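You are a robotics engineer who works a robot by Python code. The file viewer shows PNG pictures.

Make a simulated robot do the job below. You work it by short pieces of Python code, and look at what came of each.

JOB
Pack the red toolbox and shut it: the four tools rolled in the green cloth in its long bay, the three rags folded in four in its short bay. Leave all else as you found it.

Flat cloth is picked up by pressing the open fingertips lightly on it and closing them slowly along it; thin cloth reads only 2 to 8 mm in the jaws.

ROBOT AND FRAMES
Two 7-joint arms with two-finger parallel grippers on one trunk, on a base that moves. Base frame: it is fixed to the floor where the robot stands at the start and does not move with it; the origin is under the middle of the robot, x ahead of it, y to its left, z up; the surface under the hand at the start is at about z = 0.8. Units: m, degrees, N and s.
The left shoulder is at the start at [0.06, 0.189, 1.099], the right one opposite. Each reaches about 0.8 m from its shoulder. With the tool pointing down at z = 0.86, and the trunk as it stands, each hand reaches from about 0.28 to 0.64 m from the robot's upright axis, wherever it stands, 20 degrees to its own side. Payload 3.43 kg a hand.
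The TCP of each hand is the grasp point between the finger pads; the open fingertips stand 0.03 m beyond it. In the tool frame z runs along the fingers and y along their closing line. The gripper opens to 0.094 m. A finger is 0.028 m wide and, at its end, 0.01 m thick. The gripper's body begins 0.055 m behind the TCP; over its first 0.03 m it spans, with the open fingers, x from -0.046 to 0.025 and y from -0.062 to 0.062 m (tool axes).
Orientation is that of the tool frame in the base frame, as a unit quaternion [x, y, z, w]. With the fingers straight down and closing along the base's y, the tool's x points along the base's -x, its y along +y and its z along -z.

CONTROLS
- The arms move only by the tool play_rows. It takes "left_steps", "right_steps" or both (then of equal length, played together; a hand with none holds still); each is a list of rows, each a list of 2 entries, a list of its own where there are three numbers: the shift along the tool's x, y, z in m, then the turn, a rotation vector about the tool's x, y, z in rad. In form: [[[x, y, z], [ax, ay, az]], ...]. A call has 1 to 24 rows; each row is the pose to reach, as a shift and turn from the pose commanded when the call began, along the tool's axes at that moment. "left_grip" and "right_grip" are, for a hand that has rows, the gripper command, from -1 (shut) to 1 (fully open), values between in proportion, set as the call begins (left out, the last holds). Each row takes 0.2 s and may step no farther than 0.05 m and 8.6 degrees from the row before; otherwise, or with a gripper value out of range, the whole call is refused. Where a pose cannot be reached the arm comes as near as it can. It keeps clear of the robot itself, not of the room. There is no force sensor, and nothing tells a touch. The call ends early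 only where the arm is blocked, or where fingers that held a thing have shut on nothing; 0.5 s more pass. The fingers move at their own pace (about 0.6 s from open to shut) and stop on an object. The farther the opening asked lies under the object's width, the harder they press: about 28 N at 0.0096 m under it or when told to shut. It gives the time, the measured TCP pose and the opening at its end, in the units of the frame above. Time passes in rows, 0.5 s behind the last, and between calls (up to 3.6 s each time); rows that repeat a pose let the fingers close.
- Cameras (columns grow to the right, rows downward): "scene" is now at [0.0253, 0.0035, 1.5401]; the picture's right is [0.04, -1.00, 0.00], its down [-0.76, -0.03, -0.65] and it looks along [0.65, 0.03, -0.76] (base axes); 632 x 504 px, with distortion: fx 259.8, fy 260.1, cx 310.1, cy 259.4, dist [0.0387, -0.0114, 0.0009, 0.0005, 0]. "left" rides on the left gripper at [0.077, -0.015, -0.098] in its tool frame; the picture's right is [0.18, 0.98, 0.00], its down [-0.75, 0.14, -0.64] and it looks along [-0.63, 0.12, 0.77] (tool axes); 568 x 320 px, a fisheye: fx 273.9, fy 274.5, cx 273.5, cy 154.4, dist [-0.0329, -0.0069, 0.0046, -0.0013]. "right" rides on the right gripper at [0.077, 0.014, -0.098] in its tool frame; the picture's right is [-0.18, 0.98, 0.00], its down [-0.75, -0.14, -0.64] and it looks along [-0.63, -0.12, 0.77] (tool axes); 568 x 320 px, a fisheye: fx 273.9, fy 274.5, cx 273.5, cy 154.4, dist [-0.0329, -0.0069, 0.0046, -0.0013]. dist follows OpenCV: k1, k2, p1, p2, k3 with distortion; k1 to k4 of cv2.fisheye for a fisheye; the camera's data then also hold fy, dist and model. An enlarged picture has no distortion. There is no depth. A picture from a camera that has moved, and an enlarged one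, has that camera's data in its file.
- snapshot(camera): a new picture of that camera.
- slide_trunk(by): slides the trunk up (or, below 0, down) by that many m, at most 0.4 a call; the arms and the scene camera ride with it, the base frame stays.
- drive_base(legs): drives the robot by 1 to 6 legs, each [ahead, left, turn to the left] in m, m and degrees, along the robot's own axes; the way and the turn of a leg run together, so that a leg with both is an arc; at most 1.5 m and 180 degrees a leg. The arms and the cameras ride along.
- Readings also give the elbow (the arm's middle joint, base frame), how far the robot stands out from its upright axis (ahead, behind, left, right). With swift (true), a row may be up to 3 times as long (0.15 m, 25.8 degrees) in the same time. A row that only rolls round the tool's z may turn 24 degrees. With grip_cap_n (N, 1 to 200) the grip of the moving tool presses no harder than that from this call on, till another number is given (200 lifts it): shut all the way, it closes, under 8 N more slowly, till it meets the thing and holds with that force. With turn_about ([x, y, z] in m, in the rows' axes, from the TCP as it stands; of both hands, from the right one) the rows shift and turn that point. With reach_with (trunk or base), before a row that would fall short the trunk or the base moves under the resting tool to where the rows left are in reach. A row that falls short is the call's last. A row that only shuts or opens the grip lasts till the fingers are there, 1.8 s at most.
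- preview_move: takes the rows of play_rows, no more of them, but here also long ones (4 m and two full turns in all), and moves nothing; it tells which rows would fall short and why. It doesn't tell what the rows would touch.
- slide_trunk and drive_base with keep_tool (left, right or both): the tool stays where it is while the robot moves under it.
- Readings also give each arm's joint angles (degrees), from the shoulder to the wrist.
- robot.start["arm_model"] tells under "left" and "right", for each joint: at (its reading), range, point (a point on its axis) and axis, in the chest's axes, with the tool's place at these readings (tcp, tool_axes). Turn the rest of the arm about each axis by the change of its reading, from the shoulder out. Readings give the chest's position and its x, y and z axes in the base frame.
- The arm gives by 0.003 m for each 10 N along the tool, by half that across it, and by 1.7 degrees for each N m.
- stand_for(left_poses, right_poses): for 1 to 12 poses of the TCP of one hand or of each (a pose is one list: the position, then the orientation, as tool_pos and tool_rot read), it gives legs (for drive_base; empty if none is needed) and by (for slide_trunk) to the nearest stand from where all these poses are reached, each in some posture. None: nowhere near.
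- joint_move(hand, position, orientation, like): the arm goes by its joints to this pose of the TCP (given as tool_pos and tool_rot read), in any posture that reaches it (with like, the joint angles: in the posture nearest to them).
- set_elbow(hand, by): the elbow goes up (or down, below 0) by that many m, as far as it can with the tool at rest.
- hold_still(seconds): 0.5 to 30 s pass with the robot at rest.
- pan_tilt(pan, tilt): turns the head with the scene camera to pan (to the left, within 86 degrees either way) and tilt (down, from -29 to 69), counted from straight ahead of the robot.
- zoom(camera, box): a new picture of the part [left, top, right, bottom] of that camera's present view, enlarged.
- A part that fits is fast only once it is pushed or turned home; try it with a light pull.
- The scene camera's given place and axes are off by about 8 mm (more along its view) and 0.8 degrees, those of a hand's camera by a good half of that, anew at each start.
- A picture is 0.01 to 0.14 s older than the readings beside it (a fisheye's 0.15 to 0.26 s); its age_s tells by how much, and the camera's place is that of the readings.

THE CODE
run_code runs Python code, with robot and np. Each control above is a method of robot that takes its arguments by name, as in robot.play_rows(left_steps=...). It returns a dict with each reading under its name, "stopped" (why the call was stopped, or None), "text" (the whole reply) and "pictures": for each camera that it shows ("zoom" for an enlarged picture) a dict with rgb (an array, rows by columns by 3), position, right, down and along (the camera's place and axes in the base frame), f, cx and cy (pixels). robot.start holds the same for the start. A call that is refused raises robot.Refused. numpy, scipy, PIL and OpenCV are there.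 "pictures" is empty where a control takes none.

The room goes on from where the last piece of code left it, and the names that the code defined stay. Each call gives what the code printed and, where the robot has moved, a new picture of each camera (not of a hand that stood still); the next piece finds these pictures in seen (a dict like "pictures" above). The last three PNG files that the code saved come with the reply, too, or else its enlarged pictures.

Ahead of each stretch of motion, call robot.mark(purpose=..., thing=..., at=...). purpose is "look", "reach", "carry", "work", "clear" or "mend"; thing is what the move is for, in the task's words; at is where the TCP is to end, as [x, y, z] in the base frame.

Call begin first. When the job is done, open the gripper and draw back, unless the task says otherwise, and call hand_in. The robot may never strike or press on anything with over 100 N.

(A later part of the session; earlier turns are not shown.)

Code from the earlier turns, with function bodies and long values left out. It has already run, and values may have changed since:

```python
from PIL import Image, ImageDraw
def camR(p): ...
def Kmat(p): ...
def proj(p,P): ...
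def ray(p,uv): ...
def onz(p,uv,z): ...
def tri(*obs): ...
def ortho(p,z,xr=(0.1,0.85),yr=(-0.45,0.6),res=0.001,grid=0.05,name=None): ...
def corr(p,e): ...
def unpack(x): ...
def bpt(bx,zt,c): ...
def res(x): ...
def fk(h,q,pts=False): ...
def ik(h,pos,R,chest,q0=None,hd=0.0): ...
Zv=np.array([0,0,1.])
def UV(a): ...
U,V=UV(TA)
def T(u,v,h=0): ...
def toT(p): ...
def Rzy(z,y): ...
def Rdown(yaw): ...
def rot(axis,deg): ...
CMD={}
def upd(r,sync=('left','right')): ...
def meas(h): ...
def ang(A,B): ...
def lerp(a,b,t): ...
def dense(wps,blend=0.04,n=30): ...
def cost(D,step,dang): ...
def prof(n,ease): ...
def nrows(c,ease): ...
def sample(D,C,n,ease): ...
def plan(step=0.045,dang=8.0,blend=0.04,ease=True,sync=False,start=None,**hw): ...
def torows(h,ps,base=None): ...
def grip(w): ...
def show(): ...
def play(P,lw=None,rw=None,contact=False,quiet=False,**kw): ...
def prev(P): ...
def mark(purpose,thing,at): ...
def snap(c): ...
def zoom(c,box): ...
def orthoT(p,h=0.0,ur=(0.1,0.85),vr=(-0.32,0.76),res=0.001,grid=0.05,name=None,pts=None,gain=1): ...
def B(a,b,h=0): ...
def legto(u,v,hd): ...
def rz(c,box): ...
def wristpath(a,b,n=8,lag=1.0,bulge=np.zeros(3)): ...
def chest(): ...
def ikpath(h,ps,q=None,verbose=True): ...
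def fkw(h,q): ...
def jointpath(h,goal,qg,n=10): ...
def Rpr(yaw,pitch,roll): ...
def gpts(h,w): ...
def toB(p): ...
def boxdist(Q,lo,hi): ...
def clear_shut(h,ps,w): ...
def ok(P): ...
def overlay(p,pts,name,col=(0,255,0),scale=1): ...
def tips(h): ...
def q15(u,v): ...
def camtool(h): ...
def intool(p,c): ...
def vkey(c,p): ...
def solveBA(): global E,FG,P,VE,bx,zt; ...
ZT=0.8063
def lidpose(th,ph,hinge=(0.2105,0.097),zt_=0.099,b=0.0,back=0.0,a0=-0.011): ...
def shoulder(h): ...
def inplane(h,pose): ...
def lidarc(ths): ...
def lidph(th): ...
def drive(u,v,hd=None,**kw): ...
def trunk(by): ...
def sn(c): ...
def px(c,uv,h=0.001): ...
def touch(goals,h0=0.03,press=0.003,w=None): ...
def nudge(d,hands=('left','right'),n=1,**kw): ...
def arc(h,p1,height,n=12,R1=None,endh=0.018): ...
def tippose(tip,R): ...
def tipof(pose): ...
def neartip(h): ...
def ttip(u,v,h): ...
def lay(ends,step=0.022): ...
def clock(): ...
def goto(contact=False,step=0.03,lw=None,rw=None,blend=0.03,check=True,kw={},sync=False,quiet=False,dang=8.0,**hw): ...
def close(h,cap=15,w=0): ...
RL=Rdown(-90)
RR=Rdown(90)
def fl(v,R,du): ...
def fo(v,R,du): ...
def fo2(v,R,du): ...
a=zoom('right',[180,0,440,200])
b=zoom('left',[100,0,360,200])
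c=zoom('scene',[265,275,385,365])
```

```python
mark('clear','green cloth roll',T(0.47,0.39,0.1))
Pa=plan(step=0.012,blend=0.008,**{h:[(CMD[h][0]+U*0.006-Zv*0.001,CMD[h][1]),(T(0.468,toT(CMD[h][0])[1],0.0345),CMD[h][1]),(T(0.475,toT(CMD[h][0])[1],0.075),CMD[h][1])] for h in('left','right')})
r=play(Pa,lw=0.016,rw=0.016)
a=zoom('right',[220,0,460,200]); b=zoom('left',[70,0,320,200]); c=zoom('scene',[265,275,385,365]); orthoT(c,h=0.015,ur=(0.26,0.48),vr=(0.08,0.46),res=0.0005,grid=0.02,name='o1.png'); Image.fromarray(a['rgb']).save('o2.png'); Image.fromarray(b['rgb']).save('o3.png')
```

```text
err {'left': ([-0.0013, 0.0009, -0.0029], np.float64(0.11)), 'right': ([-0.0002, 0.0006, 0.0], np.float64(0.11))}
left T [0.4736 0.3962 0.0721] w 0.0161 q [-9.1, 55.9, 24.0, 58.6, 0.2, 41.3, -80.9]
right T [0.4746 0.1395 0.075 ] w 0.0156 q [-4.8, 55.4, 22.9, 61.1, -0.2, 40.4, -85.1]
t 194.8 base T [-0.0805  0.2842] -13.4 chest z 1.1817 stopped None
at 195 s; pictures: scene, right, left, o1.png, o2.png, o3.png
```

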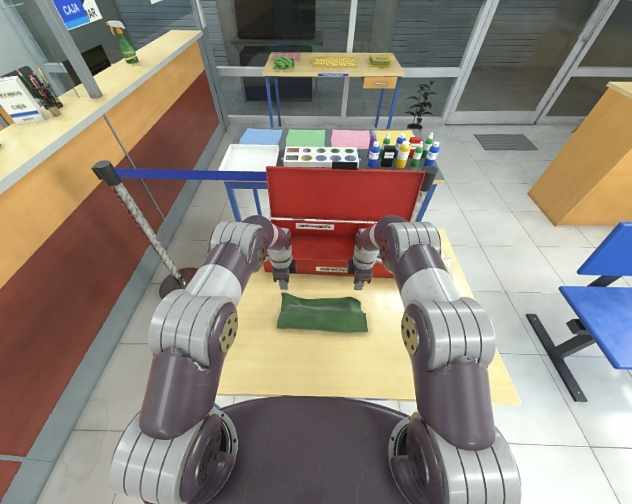

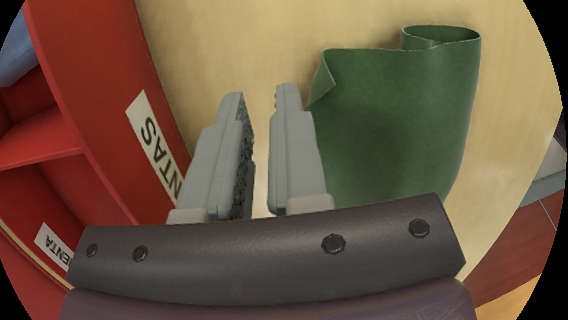

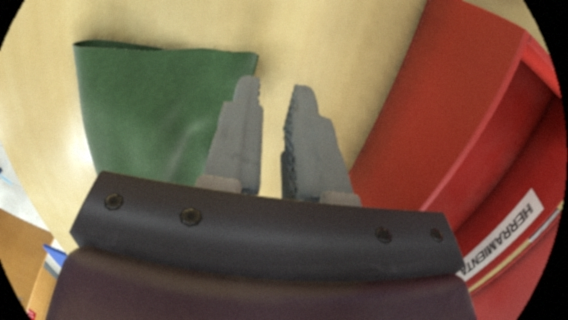

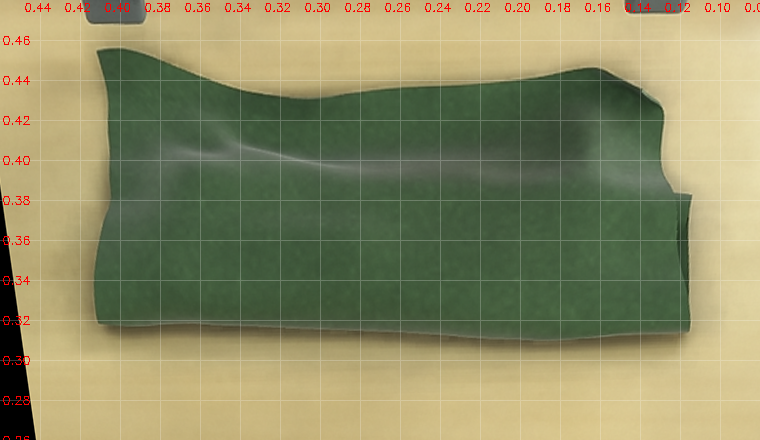

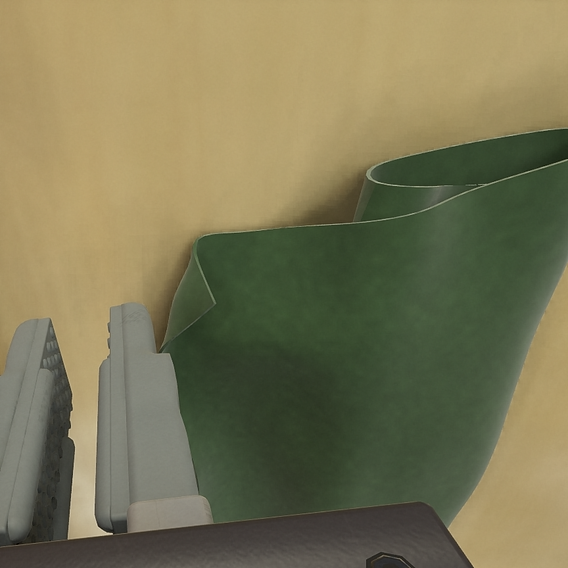

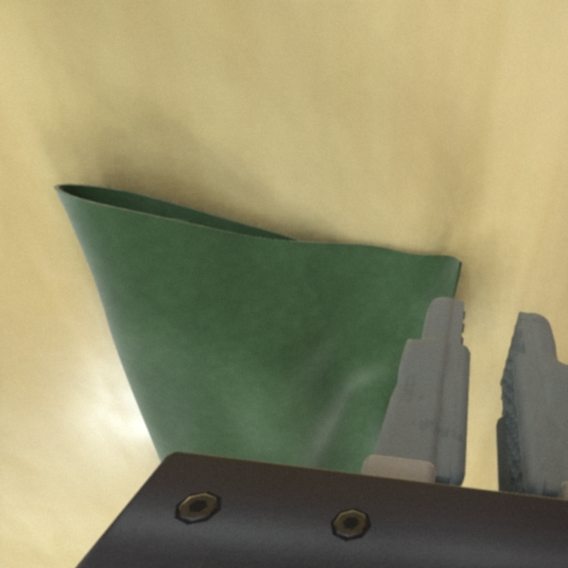

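```python
RL3=rot(U,-5)@RL; RR3=rot(U,5)@RR
print(toT(RL3[:,2]+Zv*ZT),toT(RR3[:,2]+Zv*ZT))
gl=tippose(T(0.364,0.345,0.05),RL3); gr=tippose(T(0.358,0.232,0.05),RR3)
Pa=plan(left=[(T(0.42,0.365,0.095),RL3),gl],right=[(T(0.42,0.19,0.095),RR3),gr],step=0.035,blend=0.03)
Pt={'left':Pa['left']+[tippose(T(0.364,0.345,0.004),RL3)],'right':Pa['right']+[tippose(T(0.358,0.232,0.004),RR3)]}
if ok(Pt):
    mark('reach','green cloth roll',T(0.364,0.345,0.033)); r=play(Pa,lw=0.094,rw=0.094)
    a=zoom('right',[110,0,430,200]); b=zoom('left',[110,0,430,200]); c=zoom('scene',[265,275,385,365])
```

```text
[ 0.     -0.0872 -0.9962] [-0.      0.0872 -0.9962]
err {'left': ([-0.0, -0.0003, 0.0004], np.float64(0.14)), 'right': ([0.0003, 0.0002, -0.0014], np.float64(0.45))}
left T [0.3641 0.3474 0.0803] w 0.0941 q [-16.1, 35.5, 38.0, 81.6, 11.9, 23.8, -84.5]
right T [0.3583 0.2297 0.0785] w 0.0936 q [-16.8, 36.0, 36.5, 84.1, 12.0, 22.0, -84.2]
t 196.5 base T [-0.0805  0.2842] -13.4 chest z 1.1818 stopped None
at 196 s; pictures: scene, right, left, 397_zoom.png, 398_zoom.png, 399_zoom.png
```

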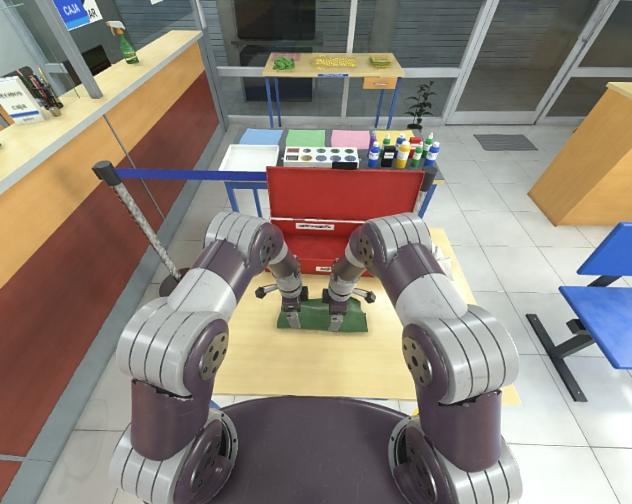

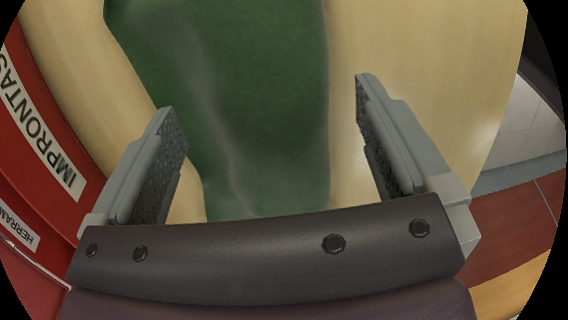

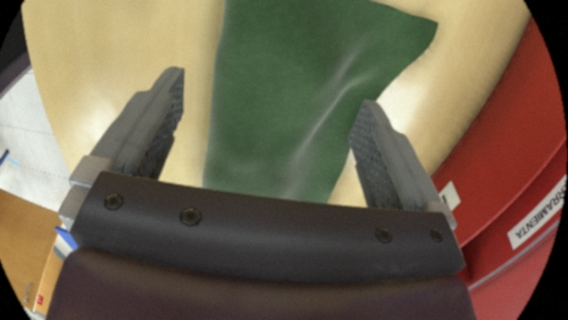

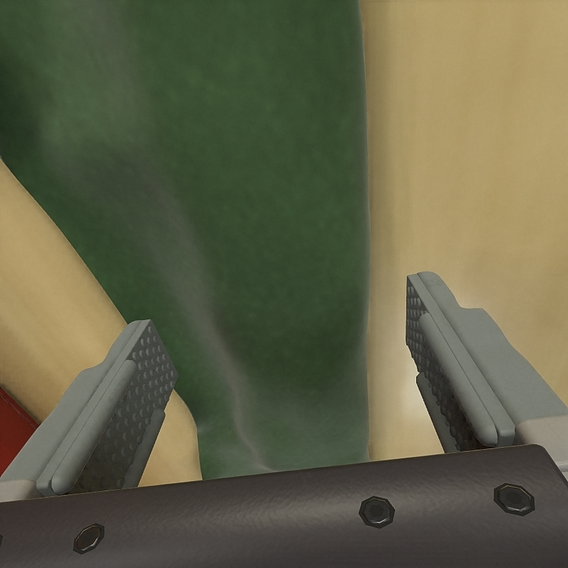

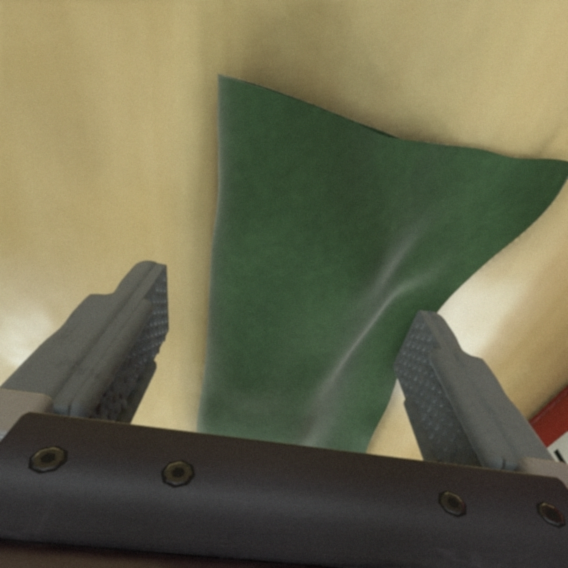

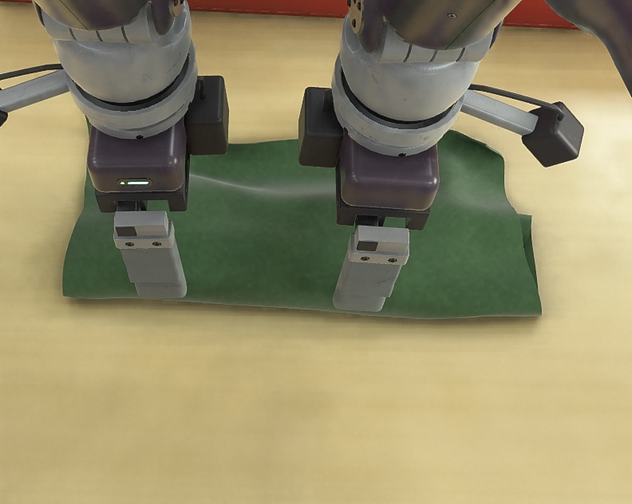

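```python
print('R near',px(a,[(367,200),(368,280),(368,340)],0.012),'far',px(a,[(185,250),(215,330),(240,400)],0.028))
print('L near',px(b,[(216,230),(210,300),(204,380)],0.012),'far',px(b,[(400,290),(360,340),(330,390)],0.028))
```

```text
R near [[0.3182 0.2042 0.012 ]
 [0.3192 0.239  0.012 ]
 [0.3207 0.2739 0.012 ]] far [[0.3906 0.2037 0.028 ]
 [0.3919 0.242  0.028 ]
 [0.3942 0.2898 0.028 ]]
L near [[0.3258 0.359  0.012 ]
 [0.3242 0.3231 0.012 ]
 [0.3222 0.2654 0.012 ]] far [[0.4099 0.3551 0.028 ]
 [0.4013 0.3251 0.028 ]
 [0.3958 0.2879 0.028 ]]
at 196 s; pictures: none, as the robot has not moved
```

```python
r=goto(left=[tippose(T(0.367,0.345,0.04),RL3),tippose(T(0.367,0.345,0.0035),RL3)],right=[tippose(T(0.361,0.232,0.04),RR3),tippose(T(0.361,0.232,0.0035),RR3)],step=0.011,blend=0.005,contact=True)
r=nudge(Zv*0,lw=0.04,rw=0.04,grip_cap_n=12)
a=zoom('right',[110,0,430,200]); b=zoom('left',[110,0,430,200]); c=zoom('scene',[265,275,385,365])
```

```text
err {'left': ([-0.0003, -0.0004, -0.0008], np.float64(0.16)), 'right': ([-0.0002, -0.0005, 0.0006], np.float64(0.37))}
left T [0.3668 0.3472 0.0326] w 0.0941 q [-16.0, 43.5, 39.0, 76.0, 13.8, 20.6, -86.7]
right T [0.3609 0.2289 0.034 ] w 0.0936 q [-16.4, 43.4, 37.7, 78.6, 14.8, 19.5, -88.0]
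t 198.1 base T [-0.0805  0.2842] -13.4 chest z 1.1818 stopped None
err {'left': ([-0.0001, 0.0, 0.0005], np.float64(0.29)), 'right': ([0.0007, 0.0002, 0.0009], np.float64(0.5))}
left T [0.3669 0.3476 0.0339] w 0.0637 q [-15.9, 43.3, 39.1, 76.0, 14.1, 20.7, -87.3]
right T [0.3616 0.2298 0.0343] w 0.0665 q [-16.5, 43.2, 38.0, 78.7, 15.1, 18.8, -87.9]
t 200.5 base T [-0.0805  0.2842] -13.4 chest z 1.1818 stopped None
at 201 s; pictures: scene, right, left, 404_zoom.png, 405_zoom.png, 406_zoom.png
```

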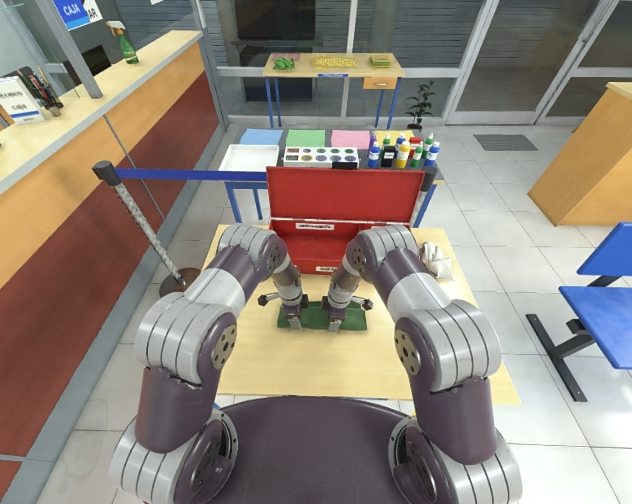

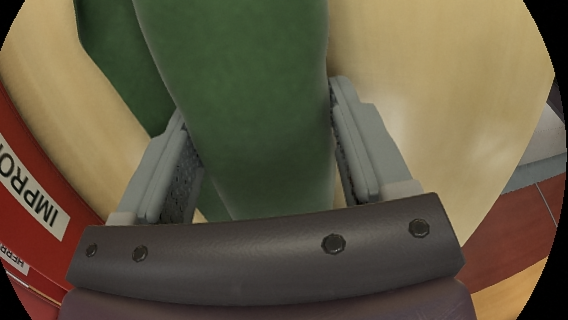

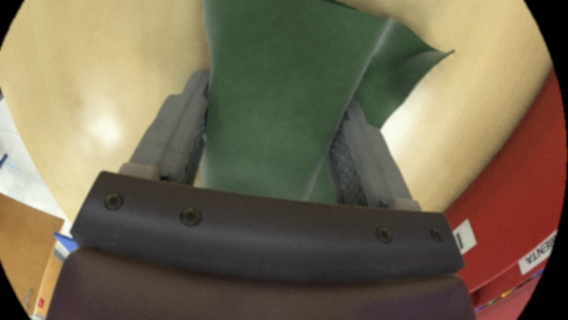

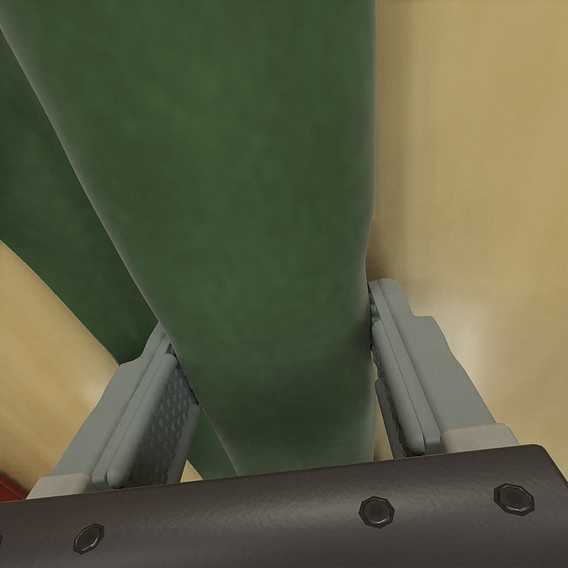

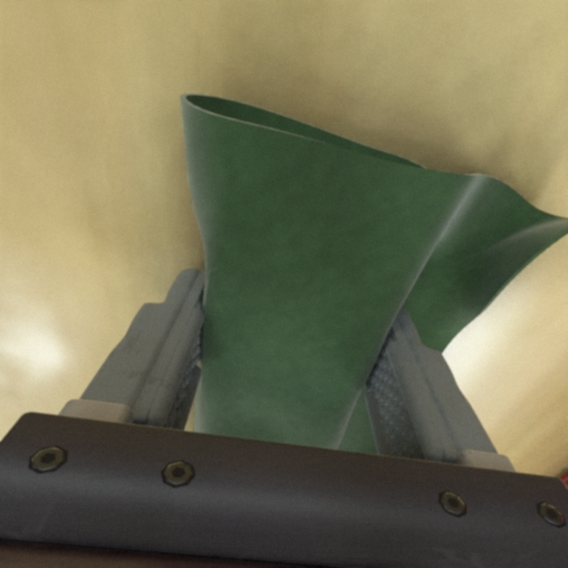

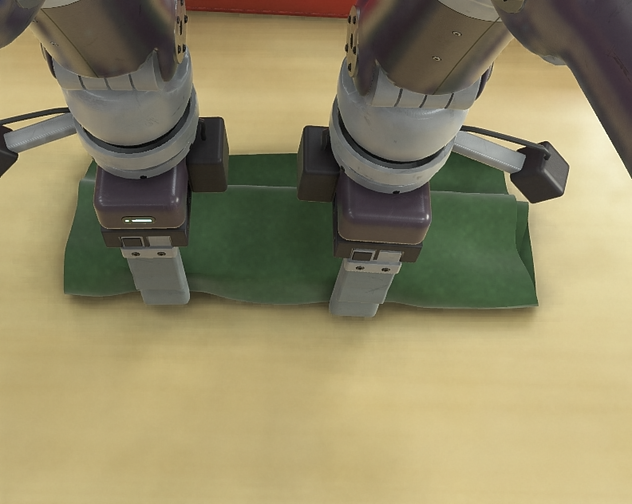

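```python
mark('carry','green cloth roll with the tools',B(0.125,0.0975,0.04))
dl=CMD['left'][0].copy(); dr=CMD['right'][0].copy()
r=goto(left=[(dl+Zv*0.125+U*0.02,RL3)],right=[(dr+Zv*0.125+U*0.026,RR3)],step=0.02,sync=True,lw=0.04,rw=0.04,kw=dict(grip_cap_n=14))
a=zoom('right',[110,0,430,200]); b=zoom('left',[110,0,430,200]); c=zoom('scene',[255,245,395,345]); clock()
```

```text
!! clock: 201.8
left_tool_pos: [0.4452, 0.2516, 0.8918]
left_tool_rot: [0.785, 0.618, -0.035, 0.028]
left_width: 0.0437
left_joint angles: [-15.7, 36.6, 36.7, 79.6, 11.1, 26.1, -84.3]
left_elbow: [0.313, 0.3451, 1.322]
right_tool_pos: [0.4139, 0.1379, 0.8917]
right_tool_rot: [-0.623, 0.781, 0.028, 0.035]
right_width: 0.046
right_joint angles: [-16.0, 37.0, 35.1, 81.8, 11.8, 25.1, -85.2]
right_elbow: [0.258, 0.1139, 1.3251]
left joints allow a turn about the tool's z of: [90.0, -260.0]
right joints allow a turn about the tool's z of: [260.0, -90.0]
trunk travel left (down, up): [-0.754, 0.236]
robot x, y, heading: [-0.013, 0.2951, -13.4]
stands out: [0.5, 0.26, 0.27, 0.27]
chest position: [-0.0115, 0.2992, 1.1817]
chest axes: [[0.9726, -0.2326, -0.0017], [0.2326, 0.9726, 0.0], [0.0016, -0.0004, 1.0]]
head pan, tilt: [2.2, 49.6]
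stopped in row 4 (left hand): the held thing left the tool; the commanded pose is now the measured one
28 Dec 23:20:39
at 202 s; pictures: scene, right, left, 410_zoom.png, 411_zoom.png, 412_zoom.png
```

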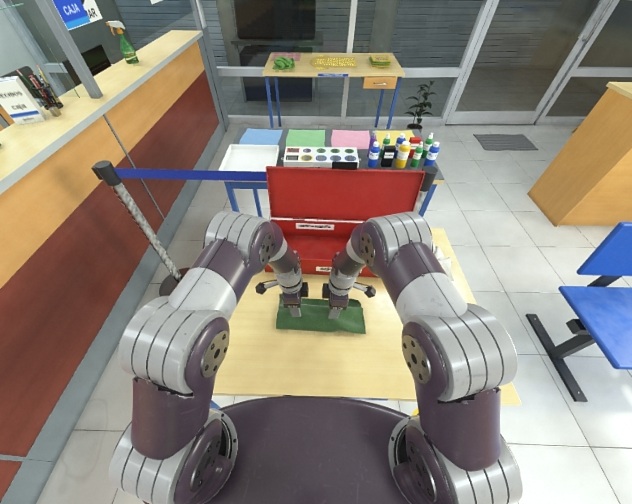

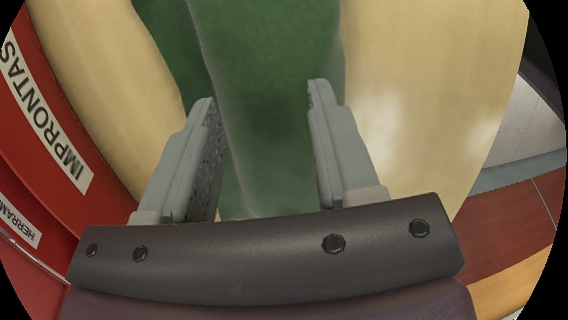

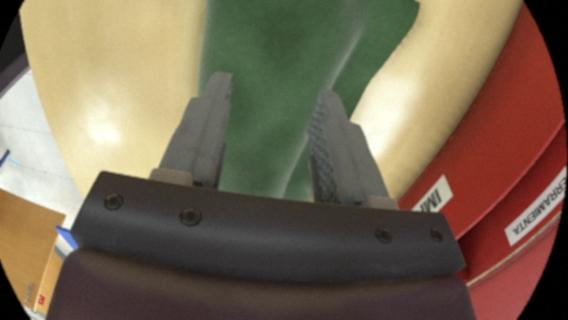

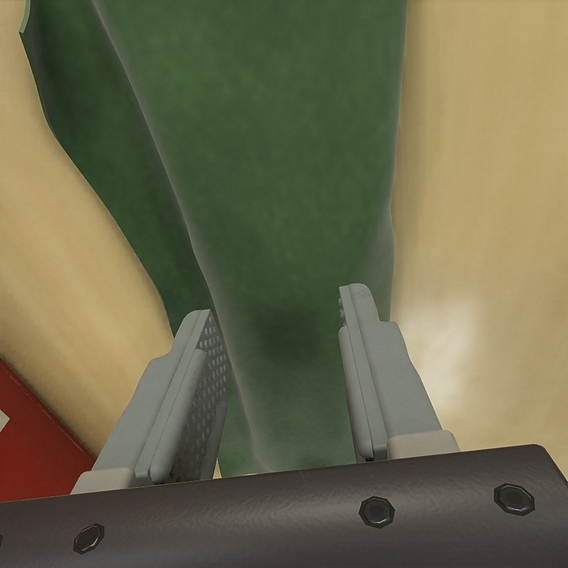

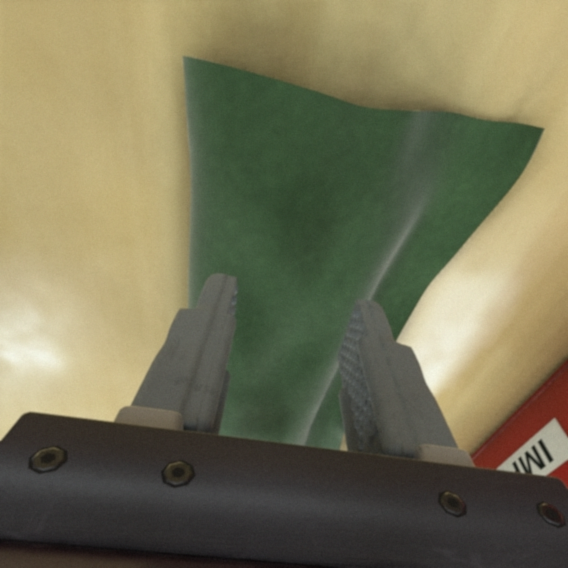

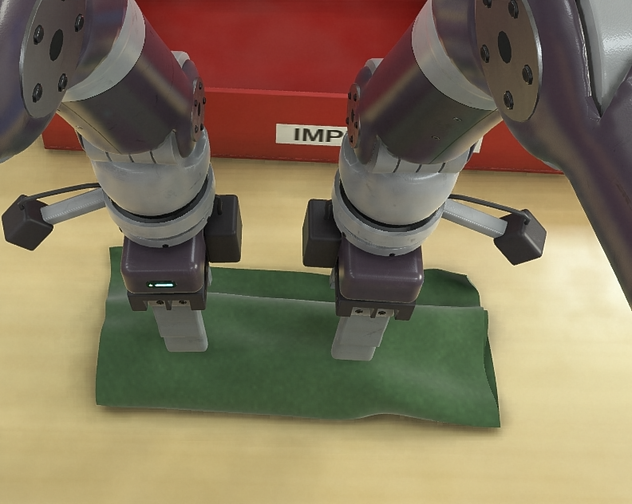

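```python
R0d=Rdown(0)
mark('mend','green cloth roll with the tools',T(0.36,0.41,0.08))
r=goto(left=[(T(0.37,0.41,0.10),Rdown(-45)),(T(0.365,0.45,0.10),R0d)],right=[(T(0.365,0.16,0.10),Rdown(45)),(T(0.36,0.08,0.10),R0d)],step=0.04,lw=0.04,rw=0.04)
c=zoom('scene',[265,275,385,365]); orthoT(c,h=0.01,ur=(0.26,0.48),vr=(0.08,0.46),res=0.0005,grid=0.02,name='o1.png')
a=zoom('right',[250,0,520,200]); b=zoom('left',[30,0,300,200]); Image.fromarray(a['rgb']).save('o2.png'); Image.fromarray(b['rgb']).save('o3.png')
```

```text
err {'left': ([-0.0002, -0.0002, -0.0002], np.float64(0.18)), 'right': ([0.0005, -0.0006, -0.0005], np.float64(0.27))}
left T [0.3648 0.4498 0.0998] w 0.04 q [-3.9, 31.3, 36.7, 87.7, -0.3, 24.2, 4.3]
right T [0.3606 0.0795 0.0995] w 0.0414 q [3.0, 31.8, 35.2, 89.8, 0.5, 23.2, -3.7]
t 205.2 base T [-0.0805  0.2842] -13.4 chest z 1.1818 stopped None
at 205 s; pictures: scene, right, left, o1.png, o2.png, o3.png
```

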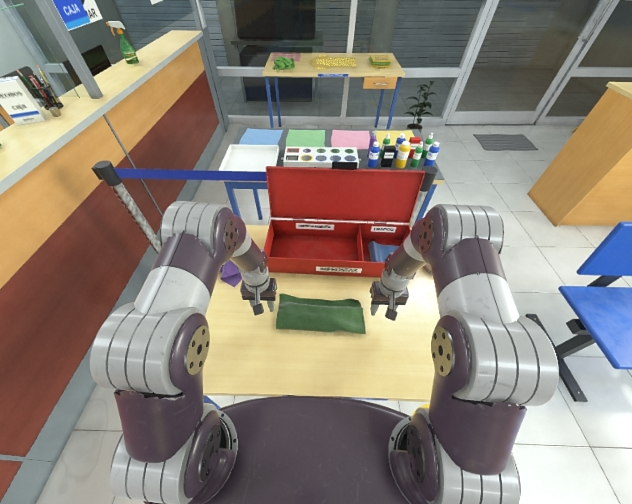

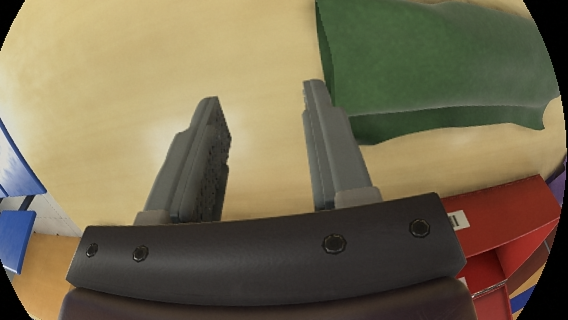

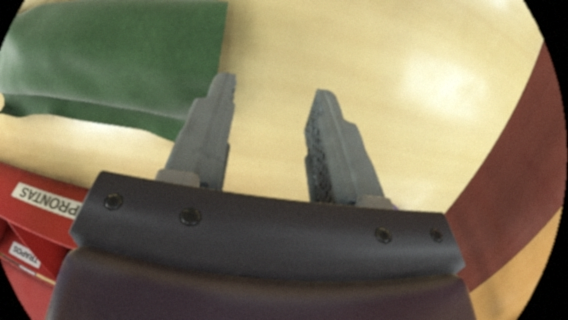

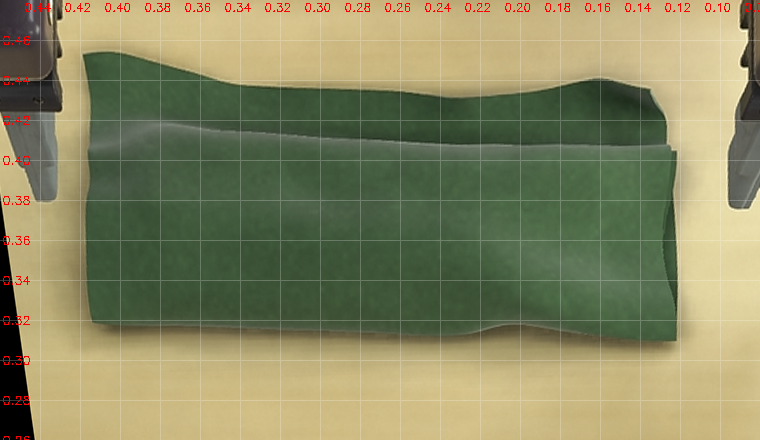

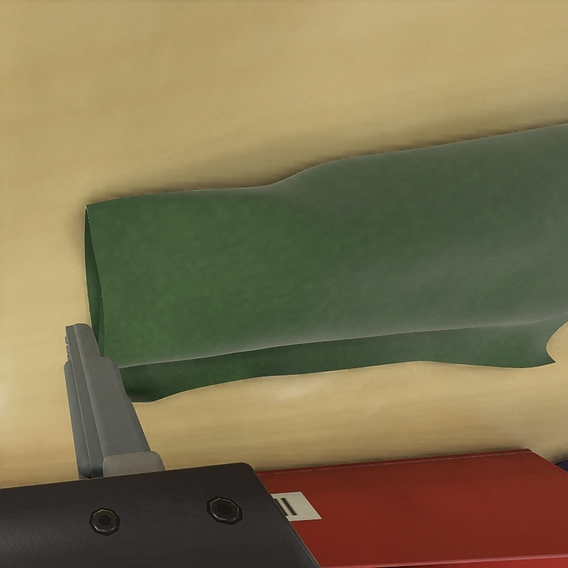

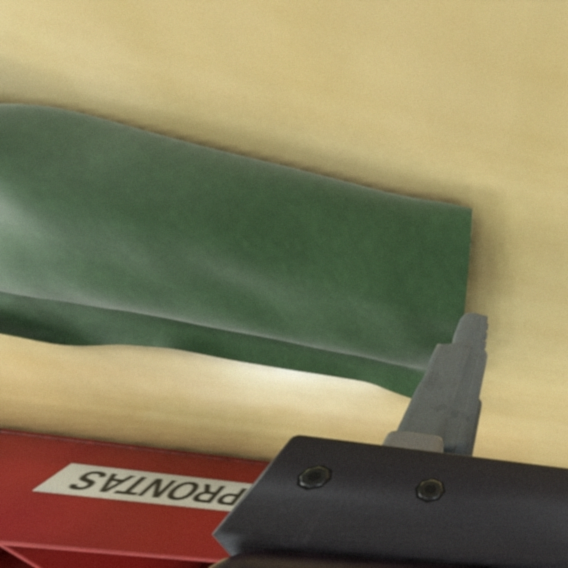

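```python
print('R near',px(a,[(88,206),(150,192)],0.008),'far',px(a,[(125,367),(200,355)],0.025))
print('L near',px(b,[(470,208),(400,196)],0.008),'far',px(b,[(420,366),(350,350)],0.02))
r=goto(left=[(T(0.366,0.41,0.09),Rdown(-60)),(T(0.366,0.399,0.07),Rdown(-92))],right=[(T(0.358,0.13,0.09),Rdown(60)),(T(0.358,0.143,0.07),Rdown(88))],step=0.04,lw=0.094,rw=0.094,blend=0.01)
a=zoom('right',[110,0,430,200]); b=zoom('left',[110,0,430,200])
```

```text
R near [[0.3143 0.1211 0.008 ]
 [0.314  0.1508 0.008 ]] far [[0.4001 0.1359 0.025 ]
 [0.3996 0.1801 0.025 ]]
L near [[0.3229 0.4105 0.008 ]
 [0.3242 0.3761 0.008 ]] far [[0.4142 0.3859 0.02  ]
 [0.4103 0.3436 0.02  ]]
err {'left': ([0.0006, -0.0002, 0.0005], np.float64(0.25)), 'right': ([-0.0005, 0.0002, -0.0002], np.float64(0.25))}
left T [0.3667 0.3989 0.0705] w 0.0941 q [-11.3, 37.1, 36.7, 83.5, 0.0, 22.6, -80.4]
right T [0.3575 0.1431 0.0698] w 0.0941 q [-6.8, 36.2, 36.5, 87.4, -0.6, 19.9, -81.0]
t 208.2 base T [-0.0805  0.2842] -13.4 chest z 1.1818 stopped None
at 208 s; pictures: scene, right, left, 422_zoom.png, 423_zoom.png
```

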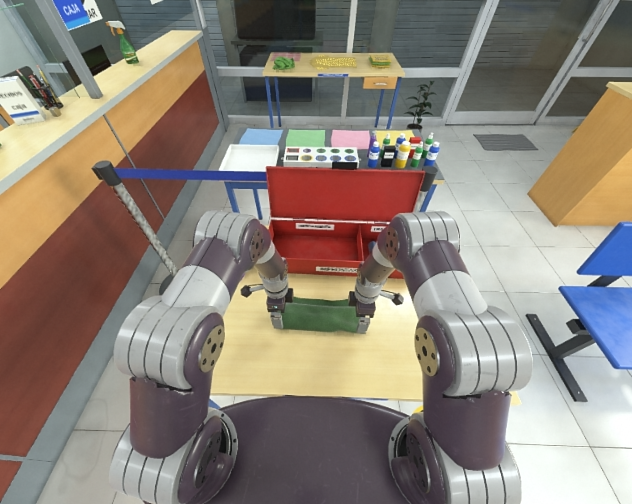

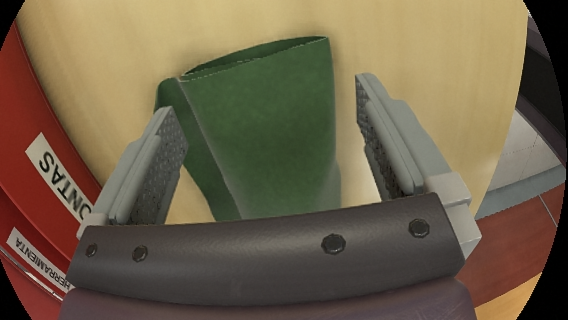

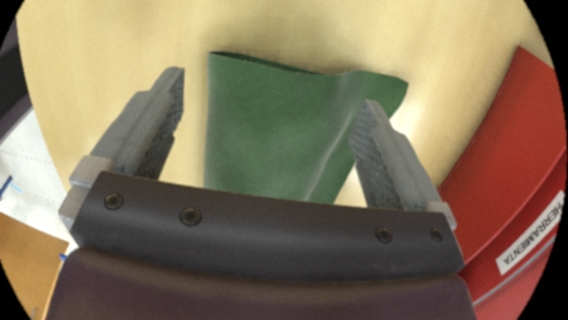

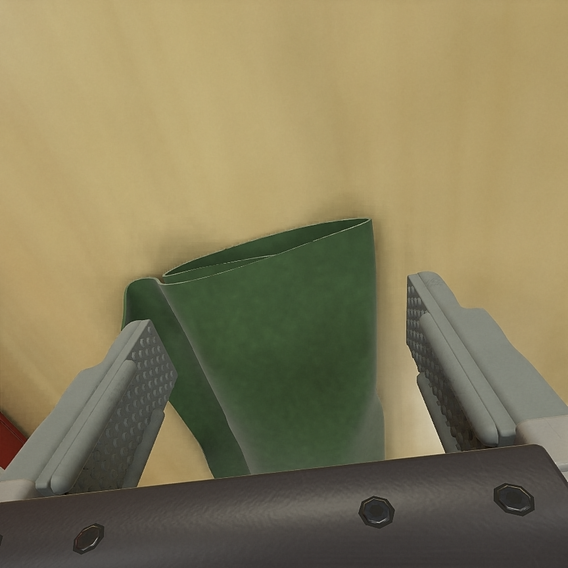

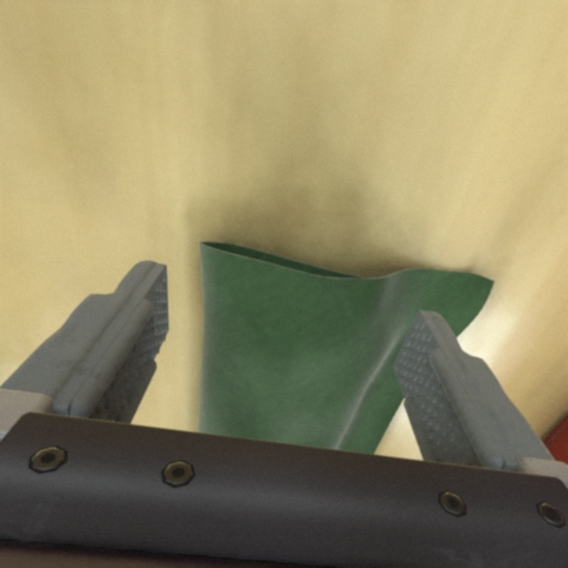

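```python
print('R',px(a,[(372,219),(375,300),(163,275),(275,256)],0.007)); print('L',px(b,[(201,242),(204,320),(360,277),(392,275)],0.007))
RLe=Rdown(-92); RRe=Rdown(88)
r=goto(left=[(T(0.367,0.398,0.05),RLe),(T(0.367,0.398,0.029),RLe)],right=[(T(0.3595,0.143,0.05),RRe),(T(0.3595,0.143,0.029),RRe)],step=0.011,blend=0.005,contact=True)
r=nudge(Zv*0,lw=0.045,rw=0.045,grip_cap_n=7.5)
a=zoom('right',[140,0,400,200]); b=zoom('left',[140,0,400,200]); c=zoom('scene',[265,275,385,365])
```

```text
R [[0.3149 0.1202 0.007 ]
 [0.3162 0.1563 0.007 ]
 [0.4082 0.1241 0.007 ]
 [0.357  0.1265 0.007 ]]
L [[0.323  0.4127 0.007 ]
 [0.3244 0.3738 0.007 ]
 [0.3967 0.4082 0.007 ]
 [0.4112 0.4114 0.007 ]]
err {'left': ([-0.0002, 0.0, 0.0014], np.float64(0.62)), 'right': ([0.0001, 0.0002, 0.001], np.float64(0.64))}
left T [0.3668 0.398  0.0304] w 0.0938 q [-11.4, 43.6, 37.9, 79.5, -0.3, 18.5, -80.3]
right T [0.3596 0.1433 0.03  ] w 0.0941 q [-6.8, 42.8, 37.5, 82.9, -0.8, 16.2, -80.1]
t 209.5 base T [-0.0805  0.2842] -13.3 chest z 1.1818 stopped None
err {'left': ([0.0012, -0.0005, 0.0014], np.float64(0.52)), 'right': ([0.0009, -0.0004, 0.0011], np.float64(0.4))}
left T [0.3683 0.3978 0.0304] w 0.0442 q [-11.4, 43.7, 37.6, 79.3, 0.2, 18.7, -80.9]
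right T [0.3605 0.1429 0.0301] w 0.0437 q [-6.7, 42.9, 37.3, 82.9, -0.2, 16.5, -81.0]
t 213.7 base T [-0.0805  0.2842] -13.3 chest z 1.1817 stopped None
at 214 s; pictures: scene, right, left, 428_zoom.png, 429_zoom.png, 430_zoom.png
```

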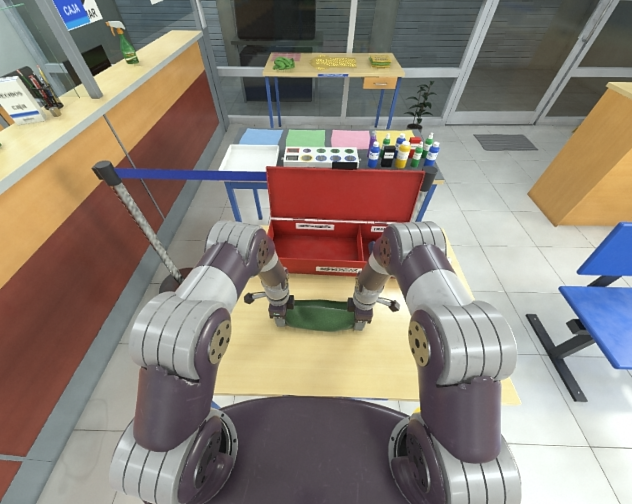

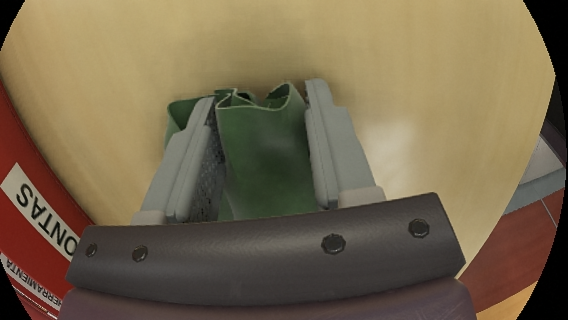

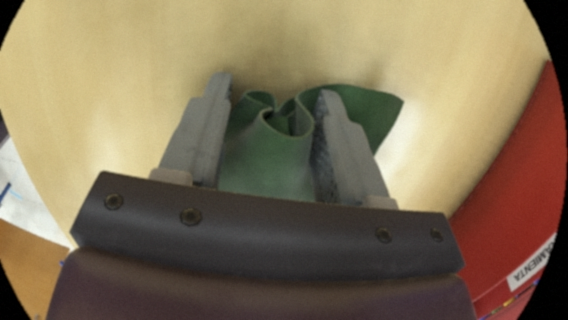

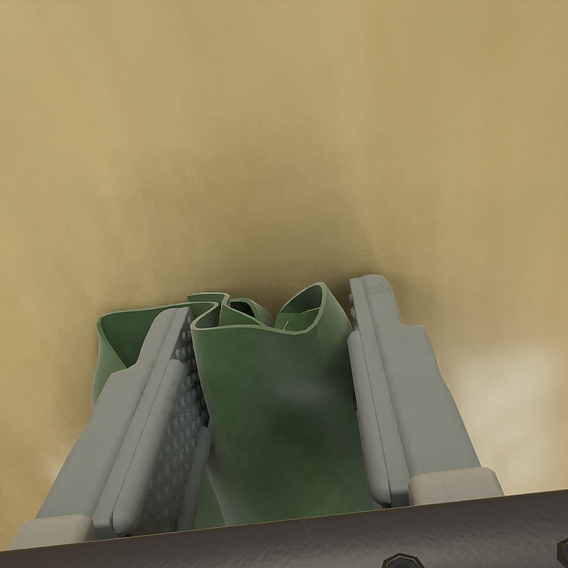

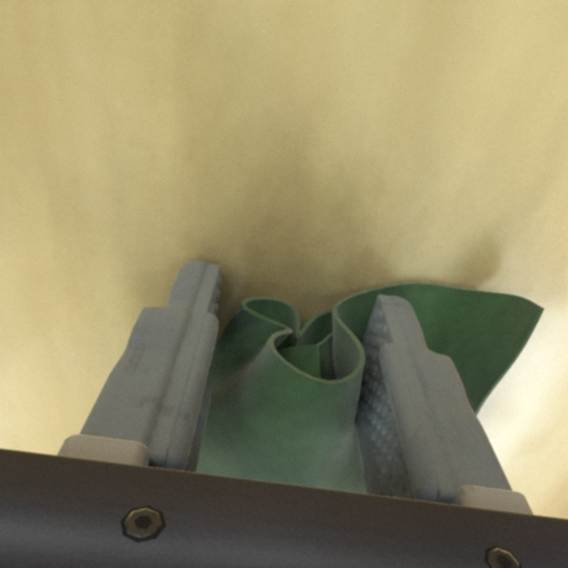

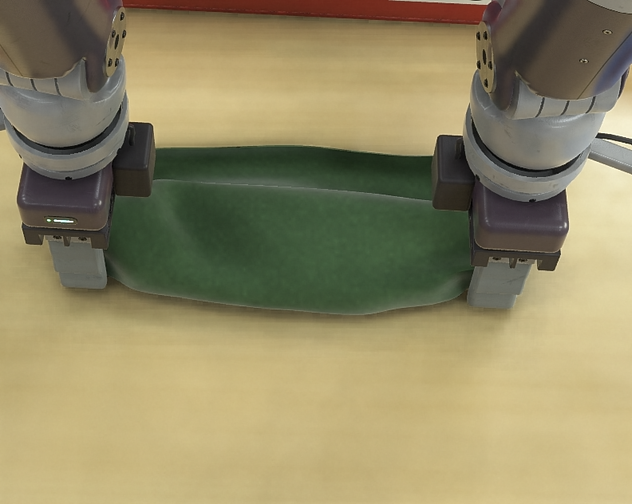

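```python
for h in (0.004,0.012,0.025): print(h,'L',px(b,[(245,302),(270,298),(300,333),(345,300),(330,380)],h)[:,:2].tolist(),'\n   R',px(a,[(322,285),(275,328),(190,296),(192,328)],h)[:,:2].tolist())
```

```text
0.004 L [[0.3528583711007259, 0.40428219665439885], [0.3598857521759392, 0.4065772586528956], [0.3702941248119353, 0.39637101556875426], [0.3814823157954125, 0.40907296442828256], [0.38287211904441865, 0.38026955204743873]] 
   R [[0.3443986857492373, 0.1291785209438893], [0.3600021292977192, 0.13924714313172967], [0.38031895608498234, 0.12452097429880064], [0.3833631663692491, 0.1341037491972624]]
0.012 L [[0.3530459428120521, 0.4084214169397389], [0.35962473857210114, 0.4105699761231901], [0.36936870393185955, 0.4010152375926713], [0.3798427087733408, 0.41290637120376383], [0.38114379542624965, 0.38594159368310177]] 
   R [[0.34396701395311874, 0.12540587753436527], [0.3585191533337354, 0.13479611200363273], [0.3774671050638435, 0.12106213970877176], [0.3803062073570592, 0.12999926153974464]]
0.025 L [[0.35335074684295714, 0.41514764990341657], [0.35920059146586414, 0.4170581420124184], [0.36786489500173647, 0.4085620983815366], [0.3771783473624743, 0.41913565721392076], [0.378335269546725, 0.3951586613410542]] 
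   R [[0.34326554728442604, 0.11927533199388873], [0.35610931739226187, 0.12756318642047518], [0.37283284715449294, 0.11544153349997482], [0.3753386489622507, 0.12332946909627832]]
at 214 s; pictures: none, as the robot has not moved
```

```python
r=nudge({'left':-V*0.002,'right':V*0.002},n=6,lw=0,rw=0)
r=nudge(Zv*0.0005,lw=0,rw=0,grip_cap_n=20)
a=zoom('right',[160,20,380,200]); b=zoom('left',[160,20,380,200])
```

```text
err {'left': ([0.0005, 0.0, 0.0017], np.float64(0.58)), 'right': ([0.0006, 0.0001, 0.0016], np.float64(0.07))}
left T [0.3675 0.3962 0.0307] w 0.0094 q [-11.5, 43.7, 37.6, 79.4, 0.9, 18.8, -81.2]
right T [0.36   0.1452 0.0306] w 0.0177 q [-7.0, 43.0, 37.1, 82.7, -0.1, 17.2, -81.0]
t 218.2 base T [-0.0805  0.2842] -13.4 chest z 1.1817 stopped None
err {'left': ([0.0005, -0.0003, 0.0016], np.float64(0.46)), 'right': ([0.0007, 0.0005, 0.0009], np.float64(0.16))}
left T [0.3676 0.3959 0.0311] w 0.008 q [-11.6, 43.6, 37.5, 79.5, 0.6, 19.0, -80.8]
right T [0.3601 0.1456 0.0304] w 0.0087 q [-6.9, 43.0, 37.1, 82.7, 0.6, 17.0, -81.7]
t 219.3 base T [-0.0805  0.2842] -13.4 chest z 1.1817 stopped None
at 219 s; pictures: scene, right, left, 434_zoom.png, 435_zoom.png
```

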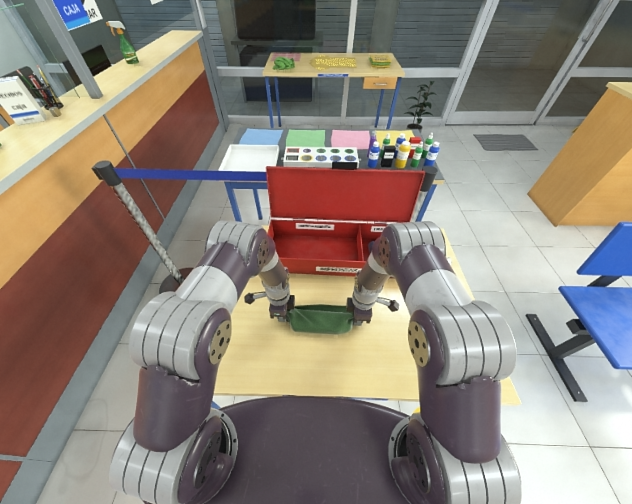

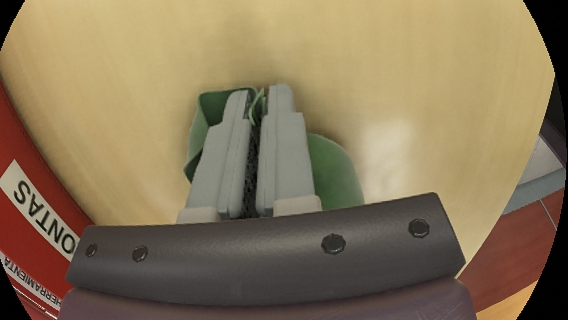

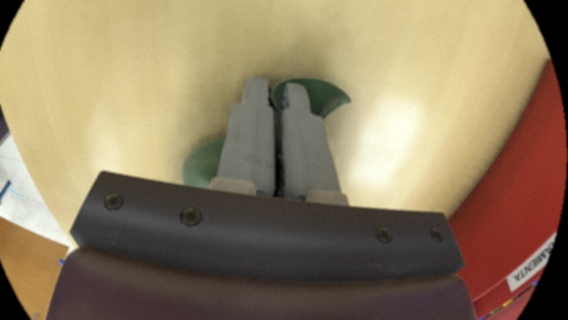

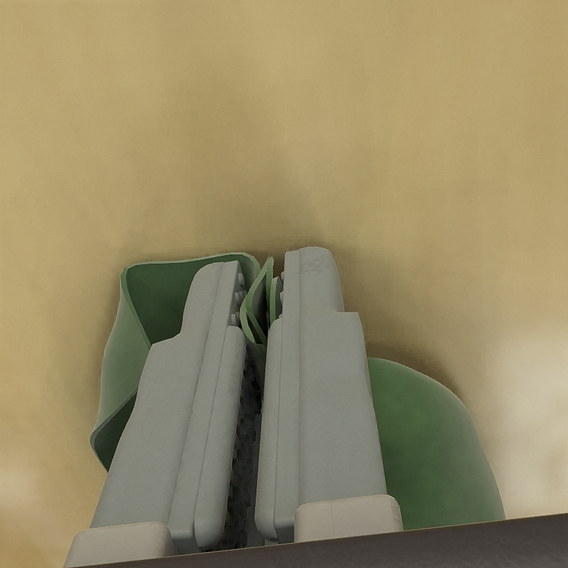

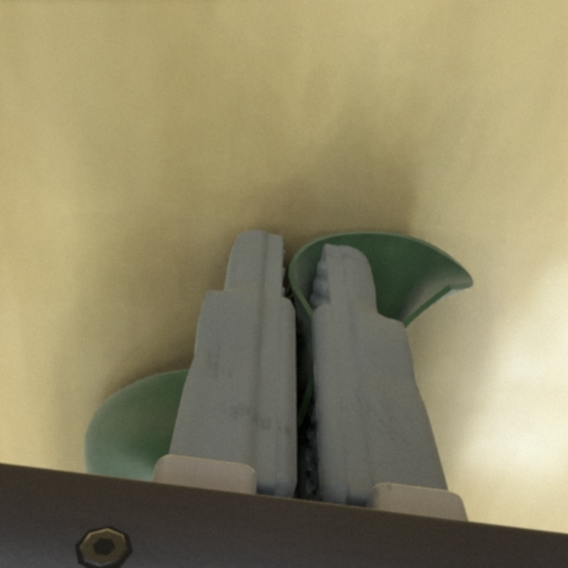

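```python
mark('carry','green cloth roll with the tools',B(0.125,0.0975,0.04))
r=goto(left=[(T(0.366,0.393,0.065),RL)],right=[(T(0.362,0.149,0.065),RR)],step=0.008,sync=True)
a=zoom('right',[140,20,400,200]); b=zoom('left',[140,20,400,200]); c=zoom('scene',[265,275,385,365]); clock()
```

```text
err {'left': ([-0.0001, -0.0001, -0.0004], np.float64(0.26)), 'right': ([0.0003, 0.0003, 0.0004], np.float64(0.56))}
left T [0.3659 0.3929 0.0646] w 0.0076 q [-12.2, 38.0, 36.9, 83.2, -0.1, 21.5, -77.4]
right T [0.3623 0.1493 0.0654] w 0.0083 q [-7.5, 37.4, 36.2, 86.1, 0.4, 19.9, -82.5]
t 221.0 base T [-0.0805  0.2842] -13.4 chest z 1.1816 stopped None
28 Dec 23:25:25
at 221 s; pictures: scene, right, left, 439_zoom.png, 440_zoom.png, 441_zoom.png
```

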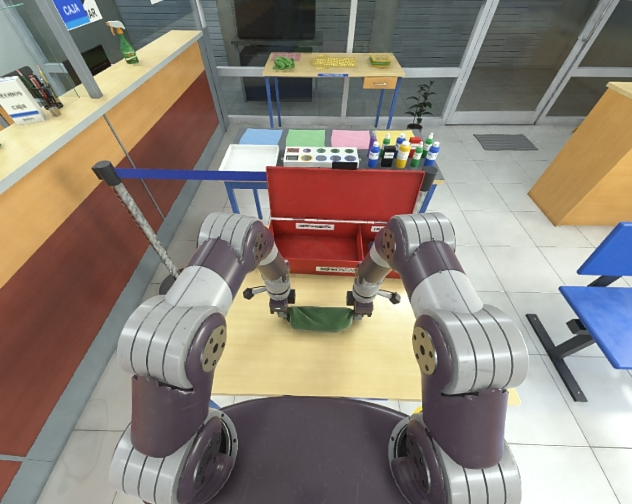

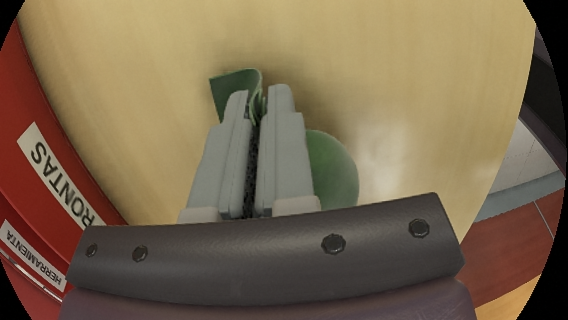

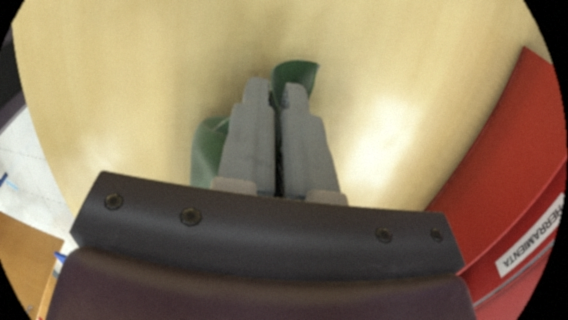

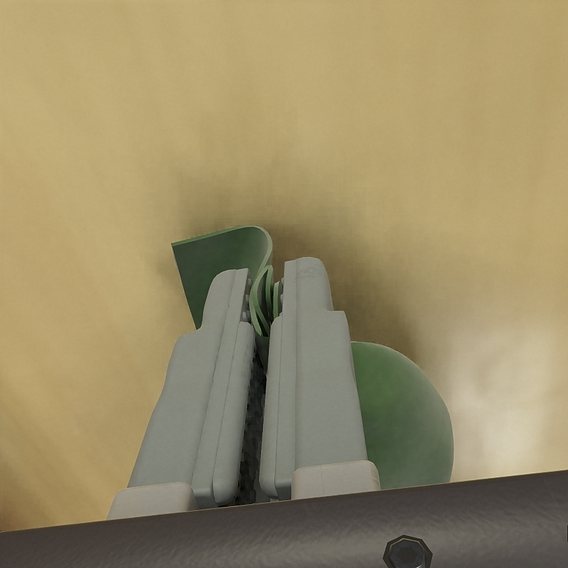

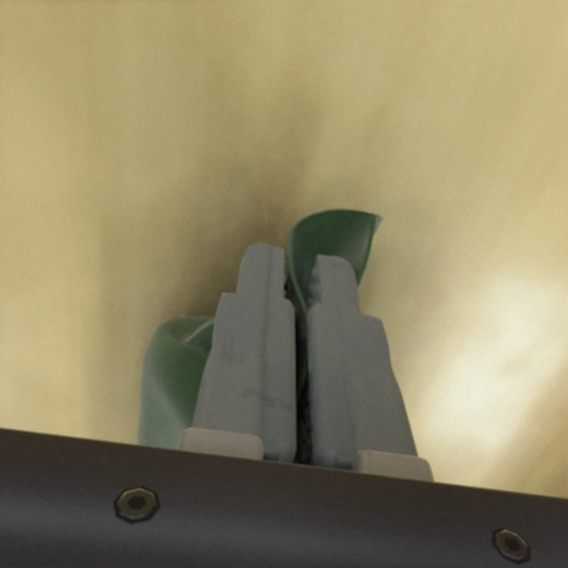

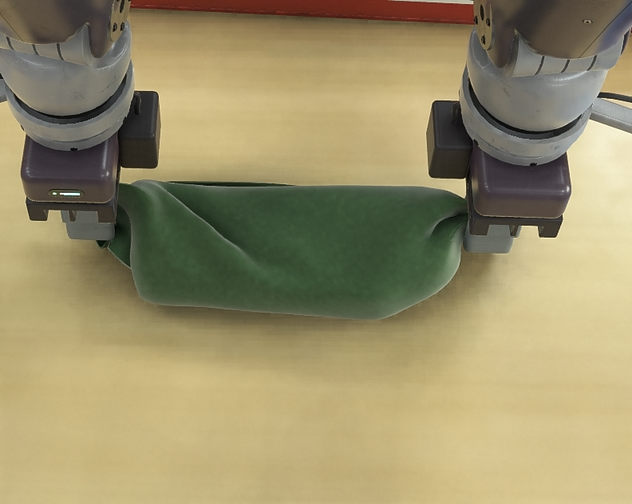

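```python
c=zoom('scene',[275,298,320,340]); b=zoom('left',[175,95,265,190]); c2=zoom('scene',[325,298,375,340])
```

```text
at 221 s; pictures: 443_zoom.png, 444_zoom.png, 445_zoom.png
```

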